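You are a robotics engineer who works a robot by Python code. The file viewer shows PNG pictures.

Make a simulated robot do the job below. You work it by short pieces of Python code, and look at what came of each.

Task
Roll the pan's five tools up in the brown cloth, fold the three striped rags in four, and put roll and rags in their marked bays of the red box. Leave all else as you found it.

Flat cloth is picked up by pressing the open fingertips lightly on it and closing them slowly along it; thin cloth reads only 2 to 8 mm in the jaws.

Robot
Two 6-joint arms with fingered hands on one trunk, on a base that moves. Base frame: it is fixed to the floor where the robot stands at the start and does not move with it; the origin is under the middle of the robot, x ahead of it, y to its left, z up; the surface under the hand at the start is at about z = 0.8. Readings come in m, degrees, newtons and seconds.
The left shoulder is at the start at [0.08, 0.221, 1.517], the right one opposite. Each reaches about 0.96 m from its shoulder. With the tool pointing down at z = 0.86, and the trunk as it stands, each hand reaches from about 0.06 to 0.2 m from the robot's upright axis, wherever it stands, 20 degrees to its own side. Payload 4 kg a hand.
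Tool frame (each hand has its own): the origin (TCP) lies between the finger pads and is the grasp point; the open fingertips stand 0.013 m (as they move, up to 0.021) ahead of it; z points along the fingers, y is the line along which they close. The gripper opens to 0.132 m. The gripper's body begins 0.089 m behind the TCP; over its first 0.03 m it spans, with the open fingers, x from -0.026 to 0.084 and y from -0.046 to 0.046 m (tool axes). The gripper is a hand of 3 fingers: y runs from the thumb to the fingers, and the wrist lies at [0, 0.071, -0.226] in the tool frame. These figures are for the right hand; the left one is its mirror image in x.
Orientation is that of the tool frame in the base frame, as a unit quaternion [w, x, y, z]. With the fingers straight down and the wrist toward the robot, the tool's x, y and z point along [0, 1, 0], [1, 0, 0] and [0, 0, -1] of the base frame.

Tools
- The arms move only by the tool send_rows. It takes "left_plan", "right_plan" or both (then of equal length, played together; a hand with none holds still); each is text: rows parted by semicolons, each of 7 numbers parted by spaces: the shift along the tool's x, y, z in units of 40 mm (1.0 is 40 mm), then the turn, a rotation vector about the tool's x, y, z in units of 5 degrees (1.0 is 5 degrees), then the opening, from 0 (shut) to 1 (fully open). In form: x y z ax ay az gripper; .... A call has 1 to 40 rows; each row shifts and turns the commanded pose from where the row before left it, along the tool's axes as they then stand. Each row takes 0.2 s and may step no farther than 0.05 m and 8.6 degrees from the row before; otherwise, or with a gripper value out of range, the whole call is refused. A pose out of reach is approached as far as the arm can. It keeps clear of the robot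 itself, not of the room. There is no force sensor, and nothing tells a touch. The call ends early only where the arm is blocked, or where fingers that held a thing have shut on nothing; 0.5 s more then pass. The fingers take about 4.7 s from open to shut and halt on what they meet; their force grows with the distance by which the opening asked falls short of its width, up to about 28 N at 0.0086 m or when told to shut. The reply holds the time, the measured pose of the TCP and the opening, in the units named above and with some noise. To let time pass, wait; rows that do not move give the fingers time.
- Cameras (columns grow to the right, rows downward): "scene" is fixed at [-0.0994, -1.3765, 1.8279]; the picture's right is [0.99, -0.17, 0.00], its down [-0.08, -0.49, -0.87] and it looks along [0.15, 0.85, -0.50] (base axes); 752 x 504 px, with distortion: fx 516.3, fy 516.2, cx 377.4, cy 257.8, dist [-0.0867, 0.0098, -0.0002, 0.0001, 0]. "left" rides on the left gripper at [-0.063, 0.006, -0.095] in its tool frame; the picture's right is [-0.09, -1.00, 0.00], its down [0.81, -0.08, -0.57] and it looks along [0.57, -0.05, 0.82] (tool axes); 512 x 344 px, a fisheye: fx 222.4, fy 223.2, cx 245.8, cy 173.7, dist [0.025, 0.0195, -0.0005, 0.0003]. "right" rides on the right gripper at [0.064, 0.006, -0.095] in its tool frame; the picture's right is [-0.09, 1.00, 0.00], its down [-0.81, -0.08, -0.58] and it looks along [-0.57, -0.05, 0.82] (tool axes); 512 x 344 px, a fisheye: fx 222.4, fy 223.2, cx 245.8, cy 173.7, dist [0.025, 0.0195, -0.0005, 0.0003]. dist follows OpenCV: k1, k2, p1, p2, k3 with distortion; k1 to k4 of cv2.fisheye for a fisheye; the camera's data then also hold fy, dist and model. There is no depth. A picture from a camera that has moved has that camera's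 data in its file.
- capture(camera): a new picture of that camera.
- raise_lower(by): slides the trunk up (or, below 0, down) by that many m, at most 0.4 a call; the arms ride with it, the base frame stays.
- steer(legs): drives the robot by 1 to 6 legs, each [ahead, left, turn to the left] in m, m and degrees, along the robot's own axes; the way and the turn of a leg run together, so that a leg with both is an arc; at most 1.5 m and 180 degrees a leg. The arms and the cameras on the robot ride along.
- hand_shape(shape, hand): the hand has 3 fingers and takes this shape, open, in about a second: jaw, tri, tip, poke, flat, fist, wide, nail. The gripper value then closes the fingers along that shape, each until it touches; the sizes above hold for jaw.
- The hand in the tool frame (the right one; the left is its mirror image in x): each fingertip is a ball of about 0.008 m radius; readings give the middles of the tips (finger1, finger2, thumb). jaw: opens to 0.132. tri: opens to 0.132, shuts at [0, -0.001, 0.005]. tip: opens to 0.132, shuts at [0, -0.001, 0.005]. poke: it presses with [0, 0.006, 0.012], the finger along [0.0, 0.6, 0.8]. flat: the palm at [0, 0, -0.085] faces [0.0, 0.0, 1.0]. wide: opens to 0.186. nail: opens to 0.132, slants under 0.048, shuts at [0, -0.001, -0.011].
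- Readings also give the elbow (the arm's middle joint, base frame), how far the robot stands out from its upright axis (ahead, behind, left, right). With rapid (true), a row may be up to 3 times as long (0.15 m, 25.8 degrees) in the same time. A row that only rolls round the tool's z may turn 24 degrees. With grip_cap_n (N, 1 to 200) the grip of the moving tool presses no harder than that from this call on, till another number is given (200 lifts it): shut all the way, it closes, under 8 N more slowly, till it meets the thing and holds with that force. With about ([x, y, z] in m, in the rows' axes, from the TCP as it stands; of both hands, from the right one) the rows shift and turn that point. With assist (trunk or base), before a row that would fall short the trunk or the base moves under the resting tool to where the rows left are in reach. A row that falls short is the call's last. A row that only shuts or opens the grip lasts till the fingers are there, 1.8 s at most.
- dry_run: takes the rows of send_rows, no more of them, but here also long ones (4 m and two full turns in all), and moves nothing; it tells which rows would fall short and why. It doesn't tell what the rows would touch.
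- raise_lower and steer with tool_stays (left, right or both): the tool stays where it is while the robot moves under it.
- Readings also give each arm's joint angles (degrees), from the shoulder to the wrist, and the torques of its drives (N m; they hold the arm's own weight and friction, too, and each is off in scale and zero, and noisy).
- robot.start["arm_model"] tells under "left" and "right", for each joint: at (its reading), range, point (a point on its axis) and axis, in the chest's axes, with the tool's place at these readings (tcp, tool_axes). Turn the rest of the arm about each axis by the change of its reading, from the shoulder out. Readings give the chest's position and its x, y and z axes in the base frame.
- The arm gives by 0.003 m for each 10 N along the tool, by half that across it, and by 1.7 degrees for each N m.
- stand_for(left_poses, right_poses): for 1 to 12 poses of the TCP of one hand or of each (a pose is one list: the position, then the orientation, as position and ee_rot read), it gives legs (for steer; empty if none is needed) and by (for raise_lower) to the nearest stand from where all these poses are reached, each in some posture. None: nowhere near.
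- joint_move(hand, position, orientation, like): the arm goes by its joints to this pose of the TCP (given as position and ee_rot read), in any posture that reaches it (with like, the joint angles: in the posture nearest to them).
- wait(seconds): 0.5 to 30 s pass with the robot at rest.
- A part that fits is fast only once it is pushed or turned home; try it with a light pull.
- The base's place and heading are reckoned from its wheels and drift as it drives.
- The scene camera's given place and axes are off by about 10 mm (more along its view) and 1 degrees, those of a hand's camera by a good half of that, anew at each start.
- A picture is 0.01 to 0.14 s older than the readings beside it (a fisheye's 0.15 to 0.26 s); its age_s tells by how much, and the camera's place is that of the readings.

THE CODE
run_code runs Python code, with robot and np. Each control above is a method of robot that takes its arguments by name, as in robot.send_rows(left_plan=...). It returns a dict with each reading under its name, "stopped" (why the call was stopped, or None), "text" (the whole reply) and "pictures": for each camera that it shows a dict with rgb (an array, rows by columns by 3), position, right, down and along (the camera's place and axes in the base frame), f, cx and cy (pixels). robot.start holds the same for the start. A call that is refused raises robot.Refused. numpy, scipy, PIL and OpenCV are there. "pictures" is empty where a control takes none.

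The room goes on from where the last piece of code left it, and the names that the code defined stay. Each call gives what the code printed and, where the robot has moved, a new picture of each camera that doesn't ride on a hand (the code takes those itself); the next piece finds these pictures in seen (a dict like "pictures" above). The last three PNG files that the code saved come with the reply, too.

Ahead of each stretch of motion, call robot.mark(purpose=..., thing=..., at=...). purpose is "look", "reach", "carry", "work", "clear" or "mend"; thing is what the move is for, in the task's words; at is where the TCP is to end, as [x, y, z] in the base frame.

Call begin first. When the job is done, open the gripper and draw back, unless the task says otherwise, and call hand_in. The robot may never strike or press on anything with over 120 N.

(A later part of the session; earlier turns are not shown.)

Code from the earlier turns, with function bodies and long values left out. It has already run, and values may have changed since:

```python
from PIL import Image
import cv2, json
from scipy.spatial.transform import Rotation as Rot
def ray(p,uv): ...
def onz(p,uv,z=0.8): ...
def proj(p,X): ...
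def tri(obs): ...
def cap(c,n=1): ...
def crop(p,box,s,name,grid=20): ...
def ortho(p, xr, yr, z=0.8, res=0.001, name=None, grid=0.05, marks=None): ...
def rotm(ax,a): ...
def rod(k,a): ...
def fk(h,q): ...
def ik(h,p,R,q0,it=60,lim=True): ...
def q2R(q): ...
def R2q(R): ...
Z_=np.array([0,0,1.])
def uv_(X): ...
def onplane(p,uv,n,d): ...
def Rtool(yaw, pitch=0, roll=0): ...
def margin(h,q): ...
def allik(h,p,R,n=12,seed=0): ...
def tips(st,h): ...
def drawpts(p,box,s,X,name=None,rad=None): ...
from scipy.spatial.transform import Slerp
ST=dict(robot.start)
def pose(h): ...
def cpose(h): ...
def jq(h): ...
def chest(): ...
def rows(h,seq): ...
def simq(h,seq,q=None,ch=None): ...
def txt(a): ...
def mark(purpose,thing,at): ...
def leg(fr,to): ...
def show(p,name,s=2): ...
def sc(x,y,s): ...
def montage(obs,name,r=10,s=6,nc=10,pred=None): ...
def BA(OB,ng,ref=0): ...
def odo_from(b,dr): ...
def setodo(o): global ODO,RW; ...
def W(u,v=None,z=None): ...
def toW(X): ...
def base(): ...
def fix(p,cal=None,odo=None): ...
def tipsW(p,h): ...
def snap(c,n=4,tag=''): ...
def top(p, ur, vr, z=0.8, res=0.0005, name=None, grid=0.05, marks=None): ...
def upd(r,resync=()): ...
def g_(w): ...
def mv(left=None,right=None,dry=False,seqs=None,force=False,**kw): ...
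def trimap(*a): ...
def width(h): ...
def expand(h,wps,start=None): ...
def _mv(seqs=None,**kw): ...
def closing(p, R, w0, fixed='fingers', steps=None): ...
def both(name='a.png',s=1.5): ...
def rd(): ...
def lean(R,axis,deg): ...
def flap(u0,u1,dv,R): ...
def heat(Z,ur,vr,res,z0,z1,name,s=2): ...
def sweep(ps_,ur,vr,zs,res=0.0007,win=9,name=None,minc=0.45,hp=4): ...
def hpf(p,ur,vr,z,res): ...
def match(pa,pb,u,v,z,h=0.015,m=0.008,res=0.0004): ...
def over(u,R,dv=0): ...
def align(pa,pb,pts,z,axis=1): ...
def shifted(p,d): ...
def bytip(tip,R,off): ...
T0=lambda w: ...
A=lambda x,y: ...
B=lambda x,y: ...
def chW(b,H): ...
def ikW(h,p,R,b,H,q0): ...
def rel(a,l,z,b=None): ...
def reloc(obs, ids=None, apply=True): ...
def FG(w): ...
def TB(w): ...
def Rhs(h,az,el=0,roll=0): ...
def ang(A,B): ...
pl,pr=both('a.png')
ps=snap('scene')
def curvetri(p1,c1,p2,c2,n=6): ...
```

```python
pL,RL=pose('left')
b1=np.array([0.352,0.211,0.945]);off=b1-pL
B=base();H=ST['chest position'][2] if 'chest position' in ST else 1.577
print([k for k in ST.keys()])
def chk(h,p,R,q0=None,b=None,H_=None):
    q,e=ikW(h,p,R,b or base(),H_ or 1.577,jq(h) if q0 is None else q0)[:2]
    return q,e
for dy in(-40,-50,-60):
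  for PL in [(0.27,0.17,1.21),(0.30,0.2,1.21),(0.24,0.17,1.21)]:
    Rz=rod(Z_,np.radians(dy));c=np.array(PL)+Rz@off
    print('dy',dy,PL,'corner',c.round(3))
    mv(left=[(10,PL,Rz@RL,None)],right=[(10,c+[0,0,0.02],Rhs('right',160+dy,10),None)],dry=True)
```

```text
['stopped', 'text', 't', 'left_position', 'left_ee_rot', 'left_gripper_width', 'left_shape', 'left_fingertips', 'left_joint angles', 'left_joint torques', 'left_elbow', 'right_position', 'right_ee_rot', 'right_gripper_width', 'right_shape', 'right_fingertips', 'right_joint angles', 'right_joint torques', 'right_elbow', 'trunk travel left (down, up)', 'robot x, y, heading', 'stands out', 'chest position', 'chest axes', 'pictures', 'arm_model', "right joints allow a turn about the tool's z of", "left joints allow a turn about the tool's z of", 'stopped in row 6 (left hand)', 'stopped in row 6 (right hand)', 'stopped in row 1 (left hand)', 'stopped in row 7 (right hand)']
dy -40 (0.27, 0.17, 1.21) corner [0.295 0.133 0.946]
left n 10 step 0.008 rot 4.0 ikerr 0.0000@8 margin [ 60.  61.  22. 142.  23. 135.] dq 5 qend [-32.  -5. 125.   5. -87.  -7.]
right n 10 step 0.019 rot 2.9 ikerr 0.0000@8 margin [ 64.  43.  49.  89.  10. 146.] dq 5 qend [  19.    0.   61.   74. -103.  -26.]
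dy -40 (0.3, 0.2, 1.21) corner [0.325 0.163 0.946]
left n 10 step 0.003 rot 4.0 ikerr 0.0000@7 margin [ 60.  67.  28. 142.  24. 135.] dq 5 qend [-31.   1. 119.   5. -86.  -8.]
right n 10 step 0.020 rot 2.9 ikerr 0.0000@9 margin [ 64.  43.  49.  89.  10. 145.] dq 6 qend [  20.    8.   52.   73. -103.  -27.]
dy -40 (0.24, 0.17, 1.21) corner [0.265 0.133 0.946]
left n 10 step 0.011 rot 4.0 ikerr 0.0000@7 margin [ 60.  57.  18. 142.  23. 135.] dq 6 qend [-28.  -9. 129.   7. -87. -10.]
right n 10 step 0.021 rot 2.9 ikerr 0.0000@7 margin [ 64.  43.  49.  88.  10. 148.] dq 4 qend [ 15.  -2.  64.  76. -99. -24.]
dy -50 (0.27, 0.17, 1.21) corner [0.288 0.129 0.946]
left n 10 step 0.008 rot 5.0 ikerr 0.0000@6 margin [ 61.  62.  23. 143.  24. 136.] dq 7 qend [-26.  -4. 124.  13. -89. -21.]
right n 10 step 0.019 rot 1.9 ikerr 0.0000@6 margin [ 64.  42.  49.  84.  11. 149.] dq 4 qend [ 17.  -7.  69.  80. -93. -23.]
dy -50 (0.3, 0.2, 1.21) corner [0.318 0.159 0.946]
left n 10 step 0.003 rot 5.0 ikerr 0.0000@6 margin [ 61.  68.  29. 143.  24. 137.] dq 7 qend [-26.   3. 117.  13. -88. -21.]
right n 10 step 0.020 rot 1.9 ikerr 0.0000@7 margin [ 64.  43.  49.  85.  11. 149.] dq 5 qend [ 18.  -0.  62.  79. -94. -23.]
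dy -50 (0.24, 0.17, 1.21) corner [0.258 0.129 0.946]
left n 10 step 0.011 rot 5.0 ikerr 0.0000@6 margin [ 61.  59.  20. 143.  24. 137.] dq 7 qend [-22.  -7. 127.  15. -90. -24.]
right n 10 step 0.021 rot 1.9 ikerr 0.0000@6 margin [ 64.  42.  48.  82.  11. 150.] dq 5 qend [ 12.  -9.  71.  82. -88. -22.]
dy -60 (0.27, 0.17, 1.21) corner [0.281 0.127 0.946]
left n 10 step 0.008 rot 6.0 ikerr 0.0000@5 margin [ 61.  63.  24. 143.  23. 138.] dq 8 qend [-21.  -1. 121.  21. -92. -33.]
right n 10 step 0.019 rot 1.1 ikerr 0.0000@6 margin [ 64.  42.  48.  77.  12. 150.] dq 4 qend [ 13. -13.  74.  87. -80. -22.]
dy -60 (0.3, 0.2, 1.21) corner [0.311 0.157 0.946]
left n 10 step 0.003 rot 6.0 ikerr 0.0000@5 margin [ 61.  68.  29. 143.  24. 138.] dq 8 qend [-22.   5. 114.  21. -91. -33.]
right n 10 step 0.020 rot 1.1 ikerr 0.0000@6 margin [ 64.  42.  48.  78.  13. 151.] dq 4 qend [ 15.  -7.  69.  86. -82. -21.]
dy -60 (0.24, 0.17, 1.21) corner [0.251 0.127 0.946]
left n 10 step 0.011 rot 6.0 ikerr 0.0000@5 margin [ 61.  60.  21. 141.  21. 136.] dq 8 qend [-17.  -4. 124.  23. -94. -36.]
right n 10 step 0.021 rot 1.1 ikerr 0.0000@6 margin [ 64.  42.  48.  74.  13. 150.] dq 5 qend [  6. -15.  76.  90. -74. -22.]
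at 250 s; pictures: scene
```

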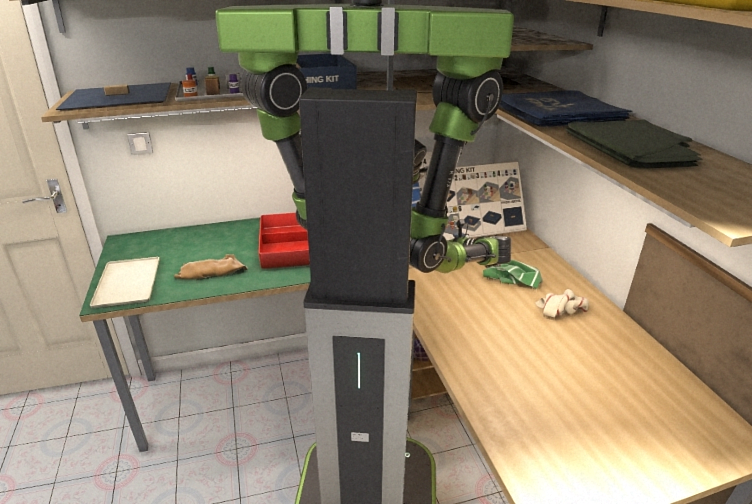

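```python
def az(a): return np.array([np.cos(np.radians(a)),np.sin(np.radians(a)),0])
Rz=rod(Z_,np.radians(-50));PL=np.array([0.29,0.19,1.21]);c=PL+Rz@off
RR=Rhs('right',112,10)
f=c+0.06*az(-48)+[0,0,0.03]
p=bytip(f,RR,FG(0.05));print(c,f,p)
mark('reach','blue rag',p)
mv(left=[(8,PL,Rz@RL,None)],right=[(10,p,RR,g_(0.05))])
pl,pr=both('a.png');rd()
```

```text
[0.308 0.149 0.946] [0.348 0.105 0.976] [0.32  0.088 0.977]
left t 252.1 at [0.288 0.192 1.21 ] err mm [-1.6  1.8 -0.2] deg 0.3 w 0.0 q [-26.   0. 120.  13. -88. -20.]
right t 252.1 at [0.319 0.088 0.977] err mm [-0.5 -0.1  0. ] deg 0.3 w 0.0507 q [  29.   -9.   73.   73. -105.  -23.]
left tipsW [[0.2992, 0.1828, 1.2127], [0.2903, 0.2056, 1.2121], [0.2922, 0.1932, 1.2047]] tool [[-0.0122, 0.0047, 0.0059], [0.0123, 0.0041, 0.0057], [0.0, -0.0038, 0.0053]] tq [-0.37, 9.54, -0.6, 8.11, 0.2, 0.78, 0.01]
right tipsW [[0.3471, 0.1065, 0.9879], [0.3485, 0.1032, 0.9634], [0.286, 0.0775, 0.9764]] tool [[0.0123, 0.0329, 0.0049], [-0.0124, 0.033, 0.0057], [0.0002, -0.0346, 0.0031]] tq [2.73, 7.02, -0.02, 5.01, 0.46, -0.88, -0.17]
at 252 s; pictures: scene, a.png
```

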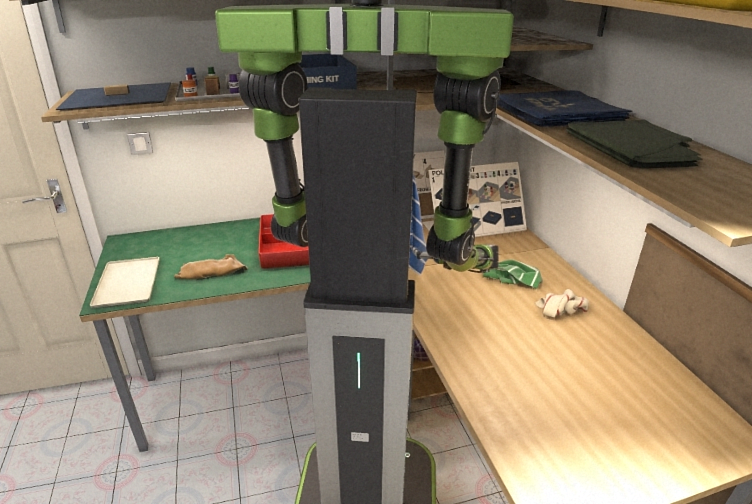

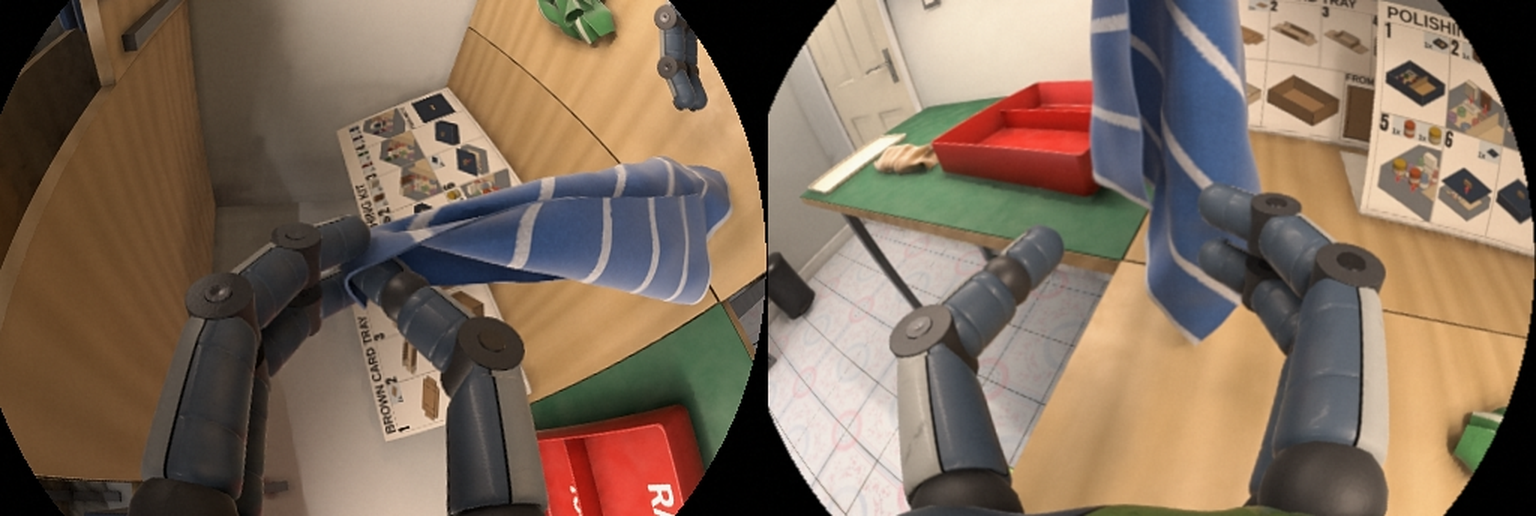

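```python
crop(pr,(200,0,345,235),4.5,'b.png')
crop(pl,(380,85,500,215),7,'c.png')
print(proj(pr,[c,c+[0,0,0.05]]),proj(pl,[c]))
```

```text
[[260.155 139.116]
 [256.071  82.406]] [[467.678 122.032]]
at 252 s; pictures: b.png, c.png
```

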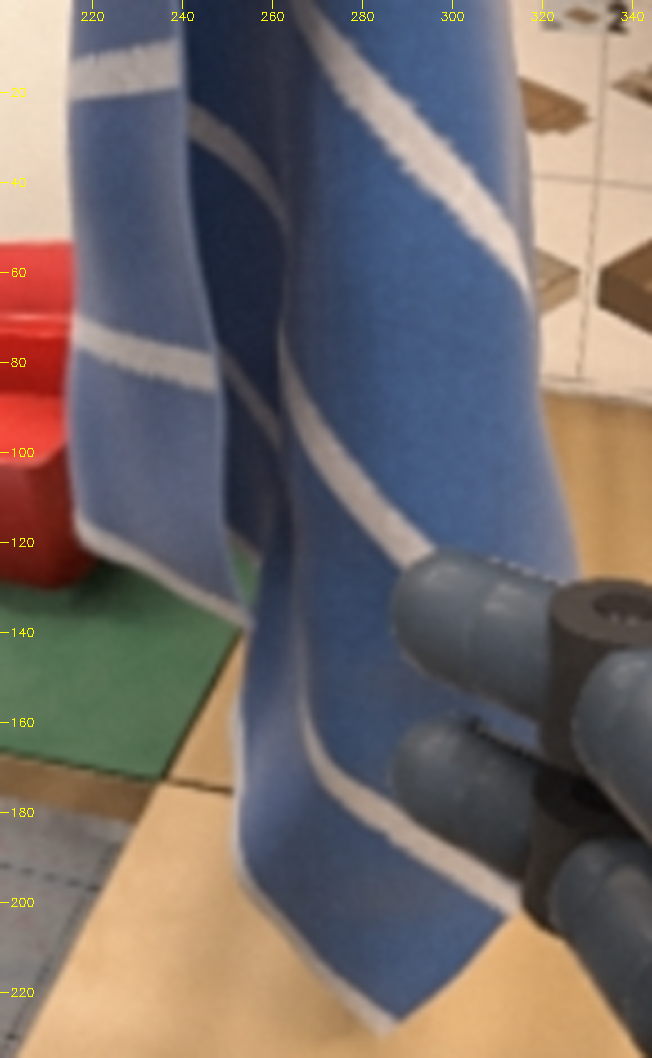

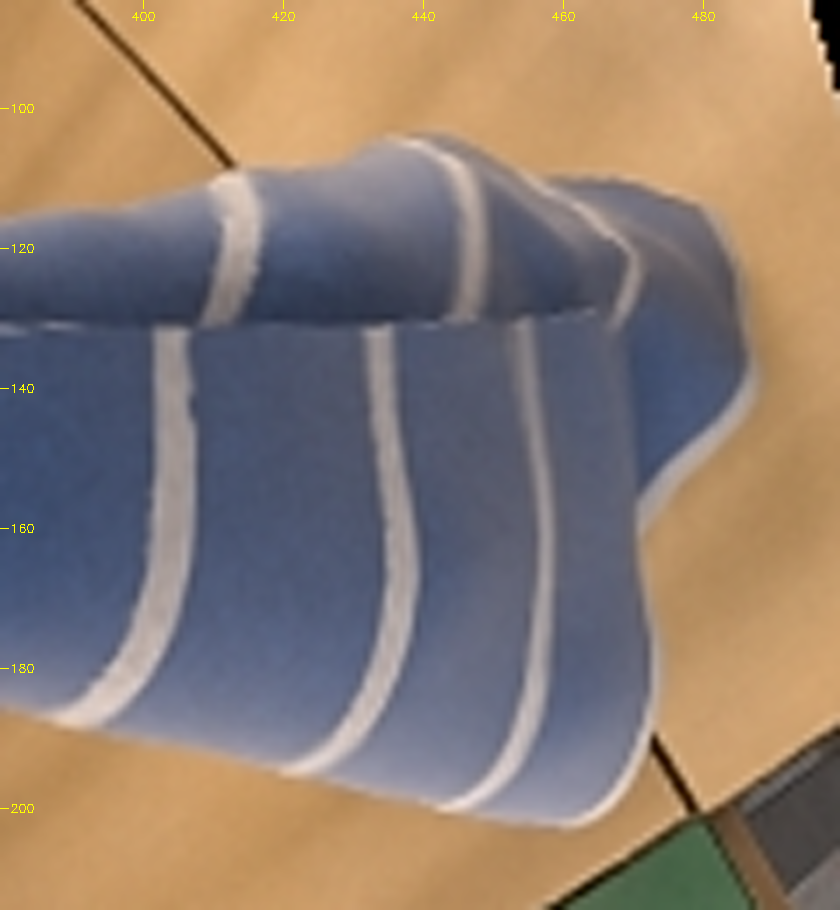

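```python
for nm,a,b in [('corner',(468,129),(255,139)),('s1',(454,130),(248,82.5)),('s2',(433.5,131),(240,13))]:
    X,e=tri([(pl,a),(pr,b)]);print(nm,X.round(4),e)
print('A');curvetri(pr,[(268,5),(290,30),(316,62)],pl,[(411,130),(415,117),(412,110)],4)
print('B');curvetri(pr,[(263,80),(270,98),(282,113),(294,123)],pl,[(446,130),(448,118),(444,108),(436,104)],4)
print('C');curvetri(pr,[(267,158),(272,173),(290,186),(314,200)],pl,[(467,131),(470,122),(465,116),(455,110)],4)
print('front');curvetri(pr,[(255,139),(240,131),(225,122),(217,116)],pl,[(468,129),(470,145),(470,160),(473,178),(470,194),(462,202)],6)
```

```text
corner [0.302 0.155 0.942] [array([0.7, 0.2]), array([ 0.9, -0.5])]
s1 [0.299 0.156 0.993] [array([0.2, 0.1]), array([ 0.2, -0.1])]
s2 [0.297 0.158 1.043] [array([-0.5, -0.2]), array([-0.6,  0.3])]
A
[268.   5.] [0.314 0.169 1.047] err 0.0 32
[284.4  23.7] [0.326 0.166 1.034] err 0.0 89
[300.3  42.7] [0.336 0.17  1.021] err 0.0 109
[316.  62.] [0.346 0.175 1.005] err 2.4 119
B
[263.  80.] [0.313 0.152 0.997] err 0.0 50
[269.5  96.8] [0.313 0.163 0.978] err 0.0 17
[280.5 111.1] [0.323 0.158 0.969] err 0.0 53
[294. 123.] [0.335 0.158 0.961] err 0.0 80
C
[267. 158.] [0.311 0.157 0.919] err 0.0 21
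[277.  176.6] [0.318 0.168 0.885] err 0.0 8
[295.1 188.9] [0.339 0.161 0.88 ] err 0.0 82
[314. 200.] [0.361 0.17  0.857] err 0.4 119
front
[255. 139.] [0.3   0.159 0.938] err 0.1 7
[247.1 134.8] [0.289 0.167 0.935] err 0.0 25
[239.3 130.6] [0.274 0.181 0.928] err 0.0 51
[231.7 126. ] [0.264 0.185 0.929] err 0.0 66
[224.1 121.3] [0.243 0.206 0.92 ] err 0.2 101
[217. 116.] [0.241 0.2   0.932] err 4.9 101
at 252 s; pictures: none, as the robot has not moved
```

```python
E=np.array([0.3005,0.1555,0]);n_=az(50);t_=az(140)
def F(a,b,z,w=0.05): return bytip(E+a*t_+b*n_+[0,0,z],RR,FG(w))
mark('reach','blue rag',F(0.021,0.008,0.966))
mv(right=[(3,F(-0.022,0.004,0.985),RR,None),(3,F(0.002,0.008,0.982),RR,None),(3,F(0.021,0.008,0.966),RR,None)])
pl,pr=both('a.png');rd();crop(pr,(160,40,360,235),4.5,'b.png');
```

```text
right t 254.7 at [0.26  0.158 0.966] err mm [-0.4 -0.3 -0.6] deg 0.3 w 0.0507 q [ 10.  -5.  67.  82. -88. -21.]
left tipsW [[0.299, 0.1831, 1.2126], [0.2901, 0.2059, 1.212], [0.292, 0.1935, 1.2046]] tool [[-0.0122, 0.0047, 0.0059], [0.0123, 0.0041, 0.0057], [0.0, -0.0038, 0.0053]] tq [-0.21, 8.84, -0.53, 8.03, 0.22, 0.72, 0.0]
right tipsW [[0.2883, 0.1768, 0.9775], [0.2897, 0.1735, 0.953], [0.2272, 0.1478, 0.966]] tool [[0.0123, 0.0329, 0.0049], [-0.0124, 0.033, 0.0057], [0.0002, -0.0346, 0.0031]] tq [2.08, 9.05, 0.43, 5.69, 0.55, -0.69, -0.23]
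at 255 s; pictures: scene, a.png, b.png
```

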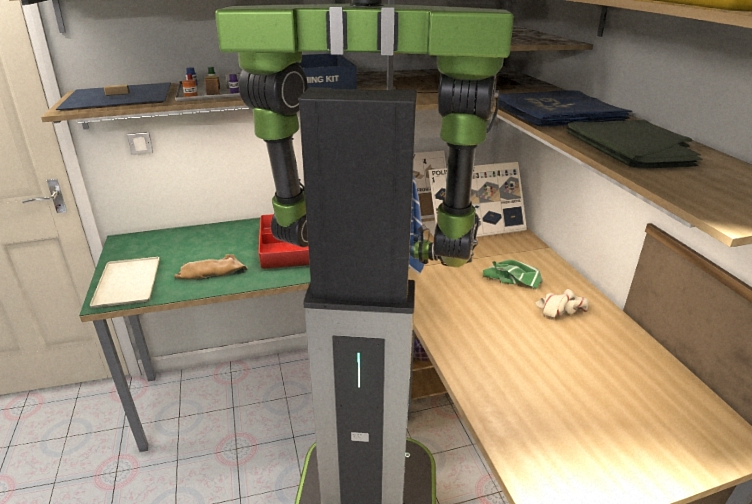

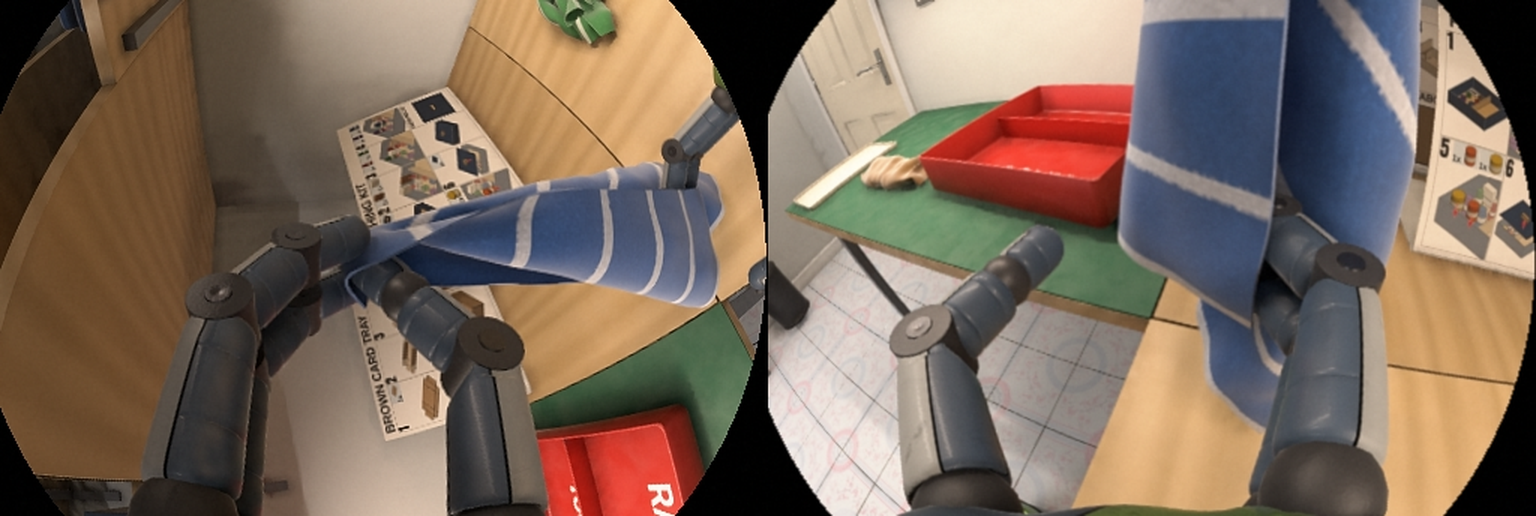

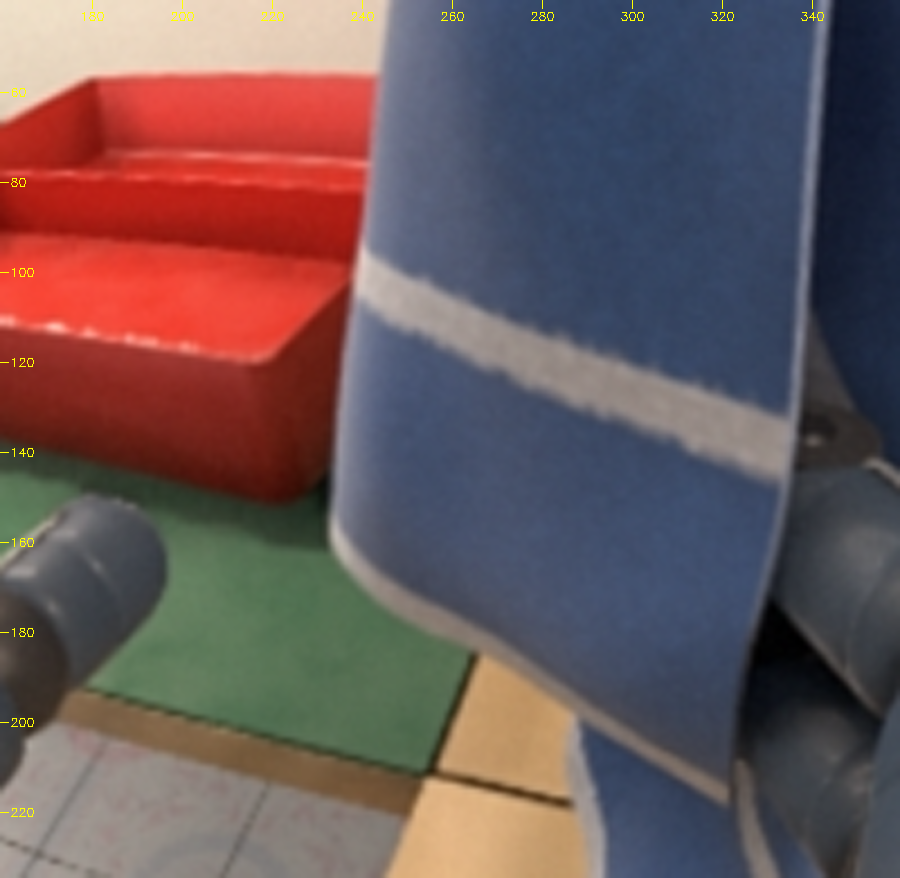

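```python
crop(pl,(400,85,500,215),7,'c.png')
pR,R_=pose('right')
for nm,a,b in [('corner',(466.5,127),(321.5,217)),('s1',(453,127),(335,139))]:
    X,e=tri([(pl,a),(pr,b)]);print(nm,X.round(4),e,'tool',(R_.T@(X-pR)).round(4))
```

```text
corner [0.308 0.157 0.936] [array([-0.4, -0.2]), array([-0.9,  0.3])] tool [-0.033  0.044 -0.013]
s1 [0.304 0.156 0.992] [array([-1.2, -0.9]), array([-3.6,  0.8])] tool [ 0.022  0.04  -0.023]
at 255 s; pictures: c.png
```

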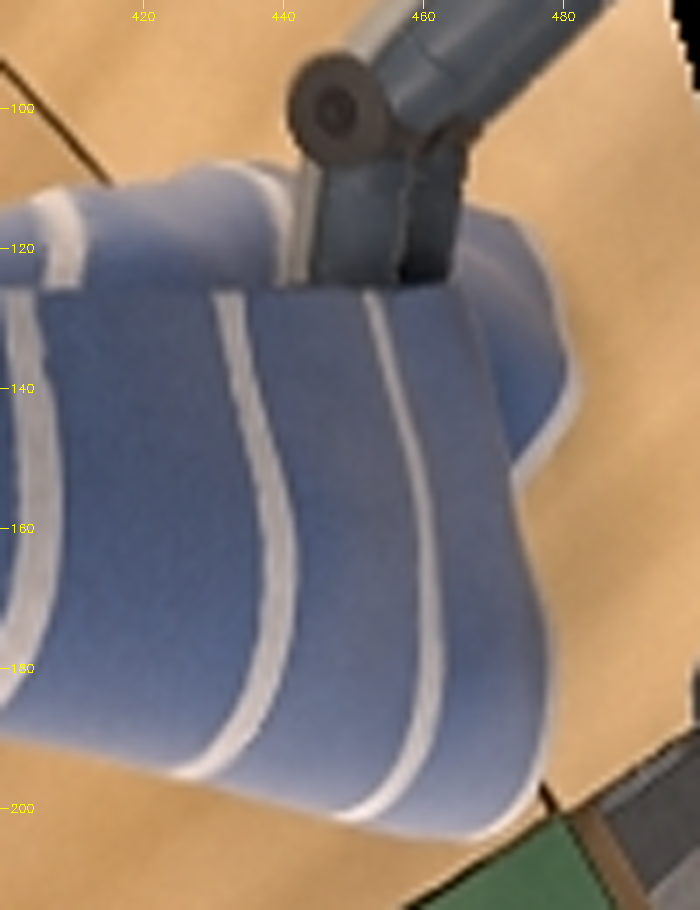

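```python
pt=F(0.021,0.004,0.961,w=-0.006)
mark('reach','blue rag',pt)
mv(right=[(10,pt,RR,0.0),(2,None,None,0.0)],grip_cap_n=20)
pl,pr=both('a.png');rd();crop(pr,(160,40,360,235),4.5,'b.png');
```

```text
right t 258.0 at [0.284 0.166 0.961] err mm [-0.1  0.1 -0.5] deg 0.3 w 0.0 q [ 13.  -2.  62.  80. -91. -23.]
left tipsW [[0.299, 0.1829, 1.2125], [0.2901, 0.2057, 1.2119], [0.292, 0.1933, 1.2045]] tool [[-0.0122, 0.0047, 0.0059], [0.0123, 0.0041, 0.0057], [0.0, -0.0038, 0.0053]] tq [-0.14, 9.2, -0.35, 7.62, 0.29, 0.9, 0.0]
right tipsW [[0.2837, 0.1736, 0.9721], [0.2854, 0.1708, 0.9484], [0.2763, 0.1672, 0.9602]] tool [[0.0119, 0.0026, 0.0054], [-0.012, 0.0031, 0.0065], [-0.0004, -0.0067, 0.0045]] tq [3.24, 9.28, 0.36, 5.4, 0.43, -0.72, -0.08]
at 258 s; pictures: scene, a.png, b.png
```

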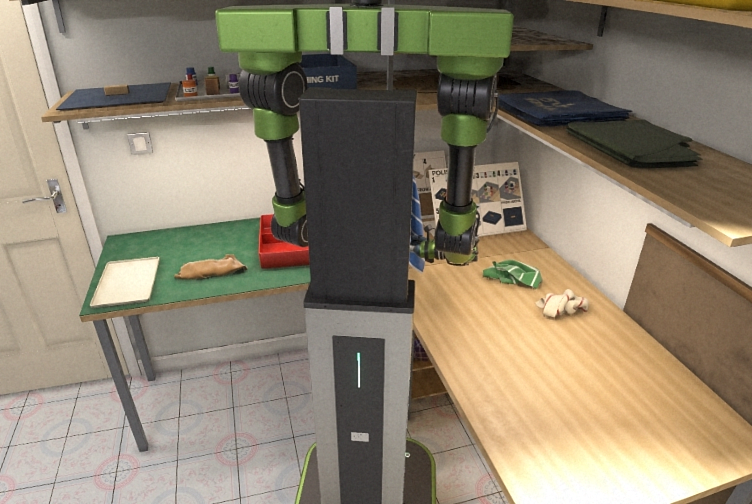

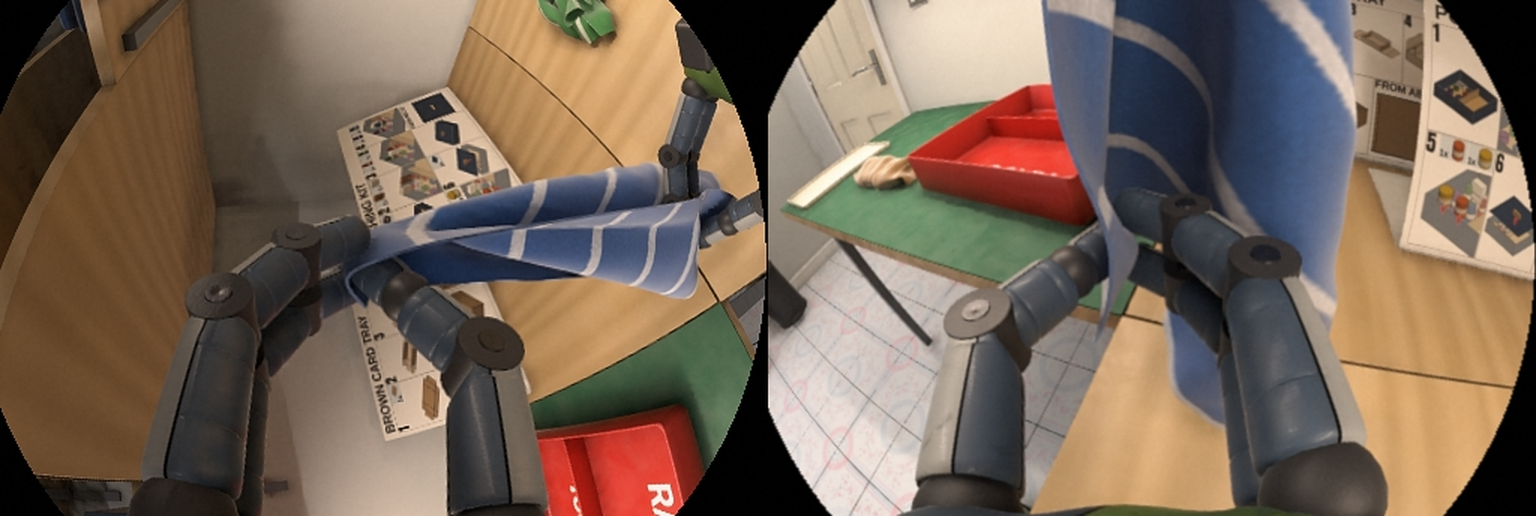

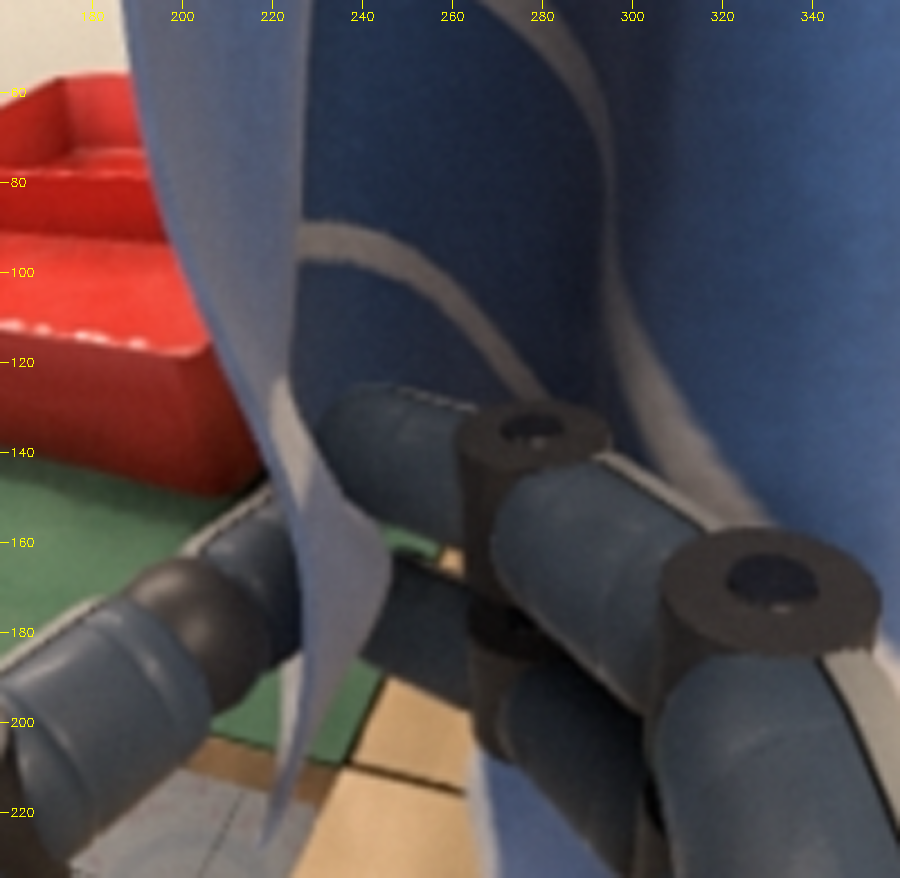

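```python
def swing(PLe,PRe,RLe,RRe,n=16,k=4,shrink=0.012):
    pl0,Rl0=cpose('left');pr0,Rr0=cpose('right');PLe=np.array(PLe,float);PRe=np.array(PRe,float)
    m0=(pl0+pr0)/2;m1=(PLe+PRe)/2;d0=pr0-pl0;d1=PRe-PLe
    l0,l1=np.linalg.norm(d0),np.linalg.norm(d1);ax=np.cross(d0,d1);an=np.arctan2(np.linalg.norm(ax),d0@d1);ax/=np.linalg.norm(ax)
    SL=Slerp([0,1],Rot.from_matrix([Rl0,RLe]));SR=Slerp([0,1],Rot.from_matrix([Rr0,RRe]));L=[];R=[]
    for i in range(1,k+1):
        t=i/k;d=rod(ax,an*t)@d0/l0*(l0+(l1-l0)*t-shrink*np.sin(np.pi*t));m=m0+(m1-m0)*t
        L.append((n//k,m-d/2,SL(t).as_matrix(),None));R.append((n//k,m+d/2,SR(t).as_matrix(),None))
    return L,R
for pit in (50,60):
    L,R=swing((0.218,0.03,1.125),(0.466,0.03,1.125),Rtool(90,pit),Rtool(90,pit),n=20)
    mv(left=L,right=R,dry=True)
print([x[1].round(3) for x in L],[x[1].round(3) for x in R])
for v,z,pit in [(0.03,1.125,60),(0.23,0.94,50),(0.08,0.815,40),(0.08,0.815,30)]:
    for h,u in(('left',0.218),('right',0.466)):
        q,e=ikW(h,(u,v,z),Rtool(90,pit),base(),1.577,[-20,0,100,0,-80,0] if h=='left' else [20,0,100,0,-80,0]);print(h,v,z,pit,q.round(),round(e,4),margin(h,q).min().round())
```

```text
left n 20 step 0.013 rot 3.7 ikerr 0.0030@19 margin [ 41.  59.  16. 151.   0.  91.] dq 5 qend [ -66.    1.  115.  -11. -115.   81.]
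right n 20 step 0.017 rot 4.3 ikerr 0.0000@2 margin [ 77.  52.  16.  88.   4. 126.] dq 5 qend [  29.  -14.  131.    8. -110.  -46.]
left n 20 step 0.013 rot 3.6 ikerr 0.0000@4 margin [ 36.  57.  17. 142.   4.  89.] dq 6 qend [ -71.    0.  112.  -21. -111.   83.]
right n 20 step 0.017 rot 4.3 ikerr 0.0000@2 margin [ 72.  47.  17.  87.  13. 122.] dq 4 qend [ 35. -19. 130.  16. -99. -50.]
[array([0.257, 0.152, 1.207]), array([0.232, 0.112, 1.19 ]), array([0.218, 0.072, 1.162]), array([0.218, 0.03 , 1.125])] [array([0.345, 0.13 , 0.984]), array([0.397, 0.096, 1.021]), array([0.439, 0.062, 1.069]), array([0.466, 0.03 , 1.125])]
left 0.03 1.125 60 [ -72.    0.  113.  -21. -112.   83.] 0.0 3.0
right 0.03 1.125 60 [ 36. -19. 131.  16. -99. -51.] 0.0 16.0
left 0.23 0.94 50 [-39.   9.  75.  -9. -79.  60.] 0.0 36.0
right 0.23 0.94 50 [  9.   7.  77.   5. -76. -29.] 0.0 39.0
left 0.08 0.815 40 [-54.   8.  57.   0. -65.  73.] 0.0 50.0
right 0.08 0.815 40 [ 18.  -2.  69.  -0. -67. -38.] 0.0 48.0
left 0.08 0.815 30 [-49.   9.  58.  10. -71.  65.] 0.0 44.0
right 0.08 0.815 30 [ 15.   2.  67.  -6. -77. -32.] 0.0 38.0
at 260 s; pictures: scene
```

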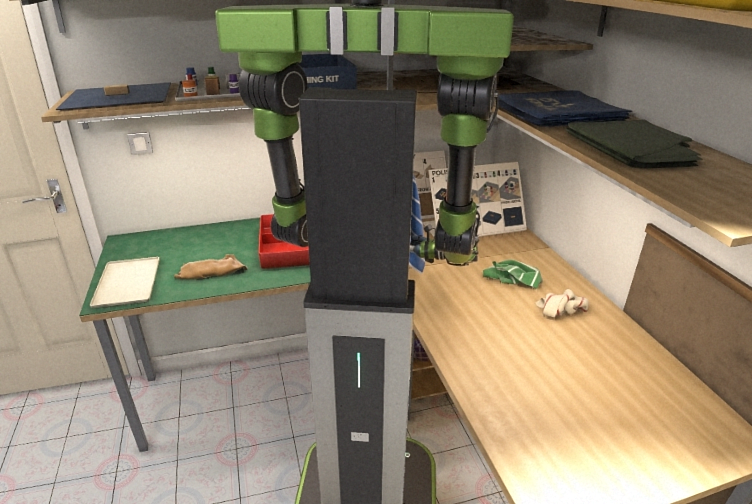

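```python
L,R=swing((0.218,0.045,1.125),(0.466,0.045,1.125),Rtool(90,64),Rtool(90,64),n=20)
mark('work','blue rag',(0.342,0.045,1.125))
mv(left=L,right=R)
pl,pr=both('a.png');rd()
```

```text
left t 264.4 at [0.218 0.047 1.125] err mm [-0.4  1.6 -0.5] deg 0.3 w 0.0 q [ -70.   -0.  111.  -25. -109.   82.]
right t 264.4 at [0.466 0.046 1.125] err mm [-0.4  0.7 -0.4] deg 0.5 w 0.0 q [ 34. -19. 128.  19. -94. -50.]
left tipsW [[0.2298, 0.054, 1.1261], [0.2052, 0.0522, 1.1247], [0.2176, 0.0497, 1.1187]] tool [[-0.0122, 0.0047, 0.0059], [0.0124, 0.0027, 0.005], [0.0, -0.0038, 0.0053]] tq [0.1, 8.29, -0.58, 6.82, -0.47, 0.12, 0.03]
right tipsW [[0.4535, 0.0515, 1.1224], [0.4775, 0.0529, 1.1245], [0.4652, 0.046, 1.1178]] tool [[0.012, 0.0007, 0.0063], [-0.012, 0.0031, 0.0065], [0.0004, -0.006, 0.0033]] tq [1.66, 3.71, -0.3, 6.15, 0.01, 0.19, 0.01]
at 265 s; pictures: scene, a.png
```

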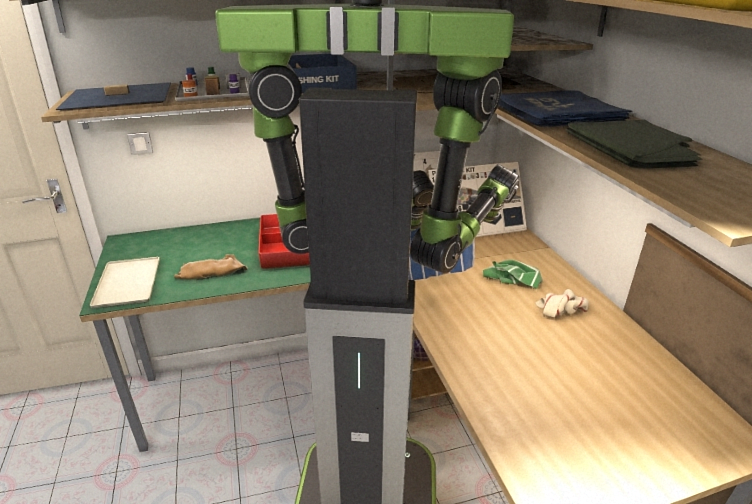

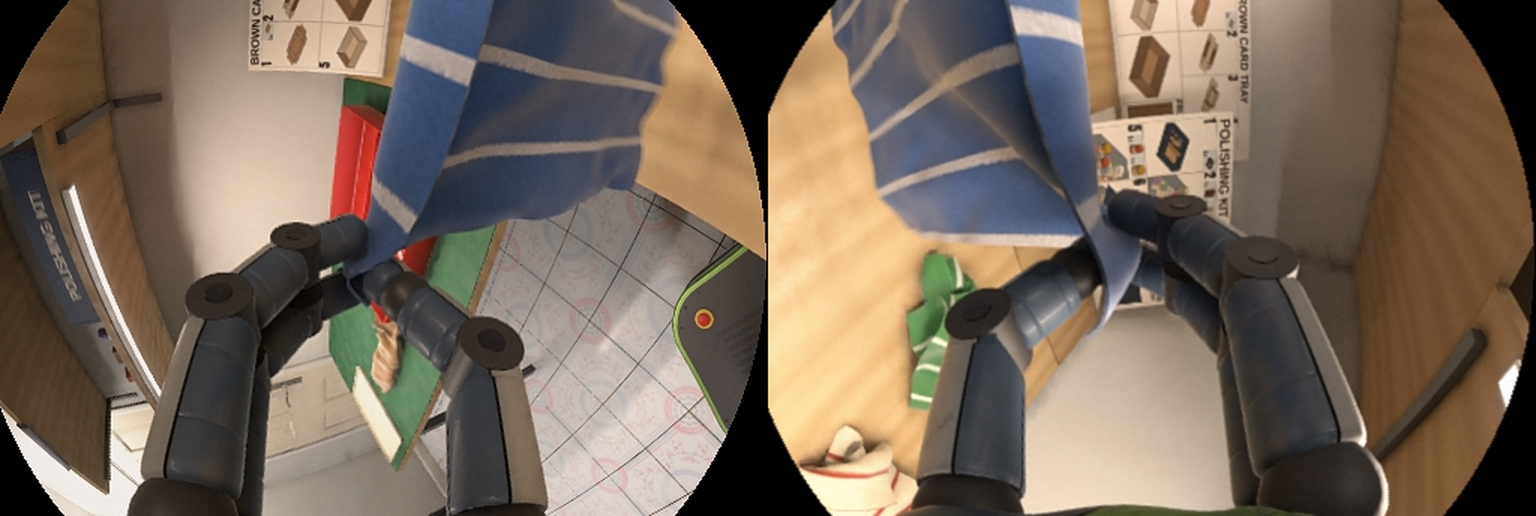

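```python
ps=snap('scene')
a=crop(pl,(230,0,480,200),3.2,'t1.jpg');b=crop(pr,(30,0,280,200),3.2,'t2.jpg');Image.fromarray(np.hstack([a,b])).save('b.png')
crop(ps,(400,220,500,300),8,'c.png');
```

```text
at 266 s; pictures: b.png, c.png
```

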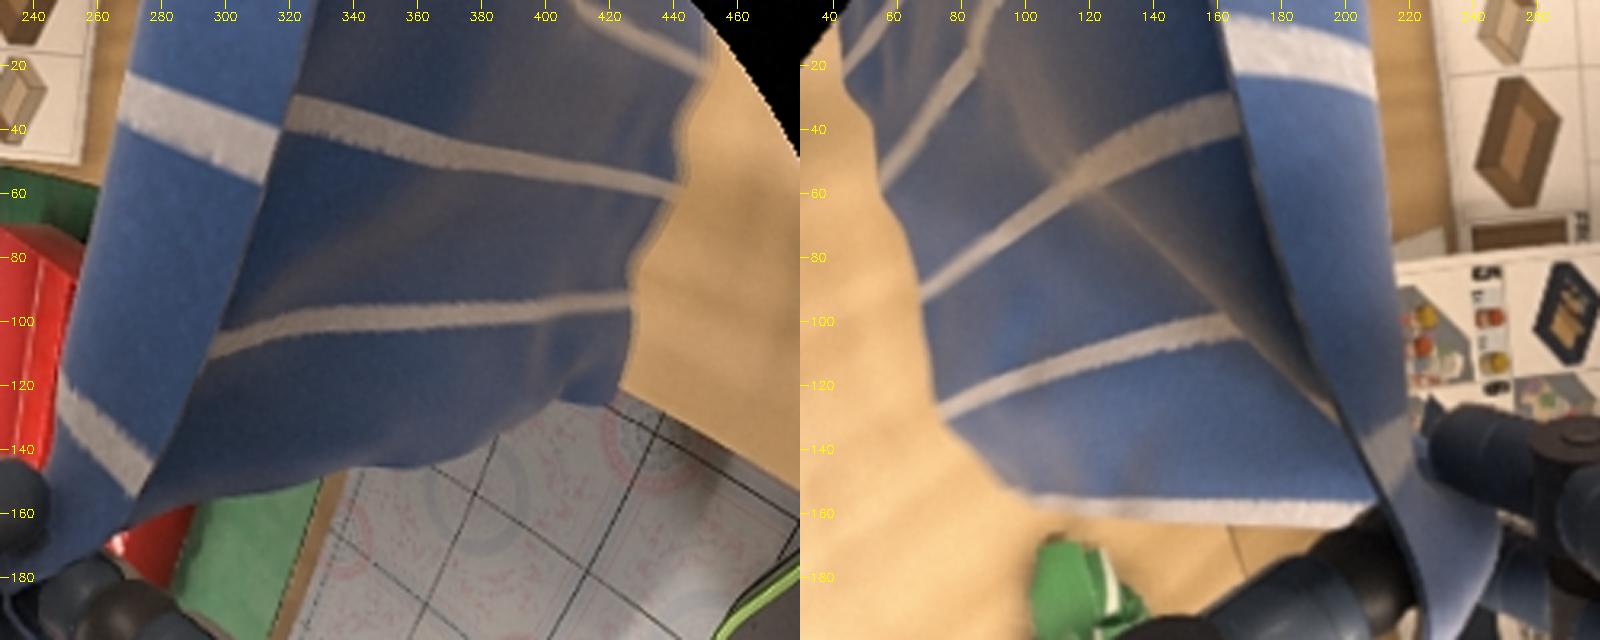

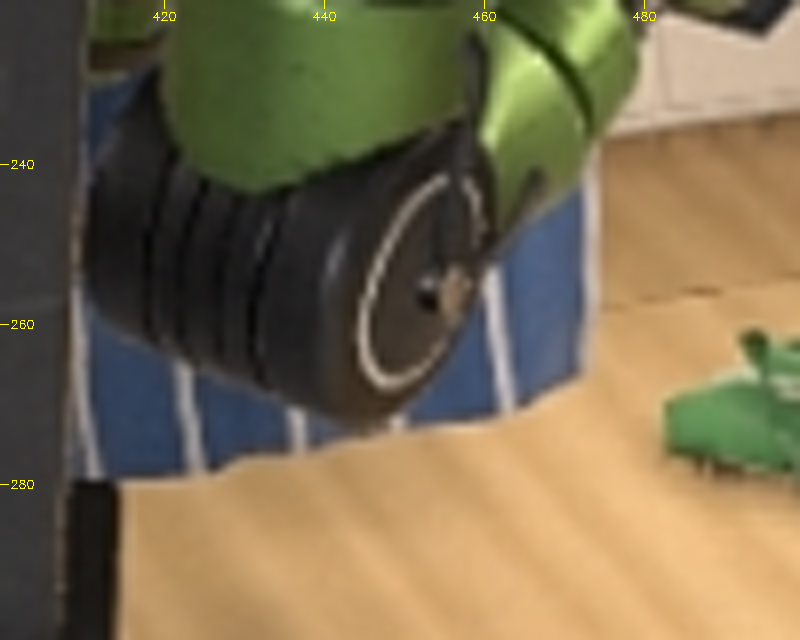

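```python
for nm,o in [('S0',[(pr,(102,156)),(ps,(472.3,266))]),('S1',[(pr,(73,130)),(ps,(462.5,271))]),('S2',[(pr,(67,93)),(ps,(449,273))]),('S3',[(pr,(55,60)),(pl,(451,23))]),('S3s',[(pr,(55,60)),(ps,(436.5,275.5))]),('S4',[(pr,(43,24)),(pl,(441,60))]),('S5',[(pl,(427,93)),(ps,(411,279))])]:
    X,e=tri(o);print(nm,X.round(4),e)
print(onz(pl,[(422,126)],0.845))
```

```text
S0 [0.517 0.082 0.872] [array([-0.5, -2.6]), array([ 1.1, -0.2])]
S1 [0.465 0.056 0.873] [array([-0. , -1.3]), array([0.5, 0. ])]
S2 [0.419 0.069 0.864] [array([ 0.2, -0.9]), array([0.3, 0.1])]
S3 [0.373 0.074 0.835] [array([-2. ,  0.6]), array([-2.1, -0.8])]
S3s [0.373 0.069 0.861] [array([ 0.5, -1.6]), array([0.6, 0.2])]
S4 [0.321 0.071 0.837] [array([-1.2,  0.3]), array([-1.1, -0.4])]
S5 [0.274 0.063 0.867] [array([-0.1,  0.1]), array([0., 0.])]
[[0.229 0.06  0.845]]
at 266 s; pictures: none, as the robot has not moved
```

```python
pl2,pr2=both('a.png')
a=crop(pl2,(230,0,480,200),3.2,'t1.jpg');b=crop(pr2,(30,0,280,200),3.2,'t2.jpg');Image.fromarray(np.hstack([a,b])).save('b.png')
# front view onto plane v=0.068
def front(p,ur,zr,v,res=0.0005):
    us=np.arange(ur[0],ur[1],res);zs=np.arange(zr[1],zr[0],-res);U_,Z2=np.meshgrid(us,zs)
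    uv=proj(p,np.c_[U_.ravel(),np.full(U_.size,v),Z2.ravel()]).reshape(U_.shape+(2,)).astype(np.float32)
    im=np.ascontiguousarray(cv2.remap(p['rgb'],uv[...,0],uv[...,1],cv2.INTER_CUBIC))
    for u in np.arange(np.ceil(ur[0]/0.05)*0.05,ur[1],0.05):
        c_=int((u-ur[0])/res);cv2.line(im,(c_,0),(c_,im.shape[0]),(0,255,255),1);cv2.putText(im,'%.2f'%u,(c_+2,12),0,0.4,(255,0,255),1)
    for z in np.arange(np.ceil(zr[0]/0.05)*0.05,zr[1],0.05):
        r_=int((zr[1]-z)/res);cv2.line(im,(0,r_),(im.shape[1],r_),(0,255,255),1);cv2.putText(im,'%.2f'%z,(2,r_-2),0,0.4,(255,0,255),1)
    return im
Image.fromarray(np.hstack([front(p,(0.15,0.55),(0.8,1.15),0.068) for p in(pl2,pr2)])).save('c.png')
```

```text
at 266 s; pictures: a.png, b.png, c.png
```

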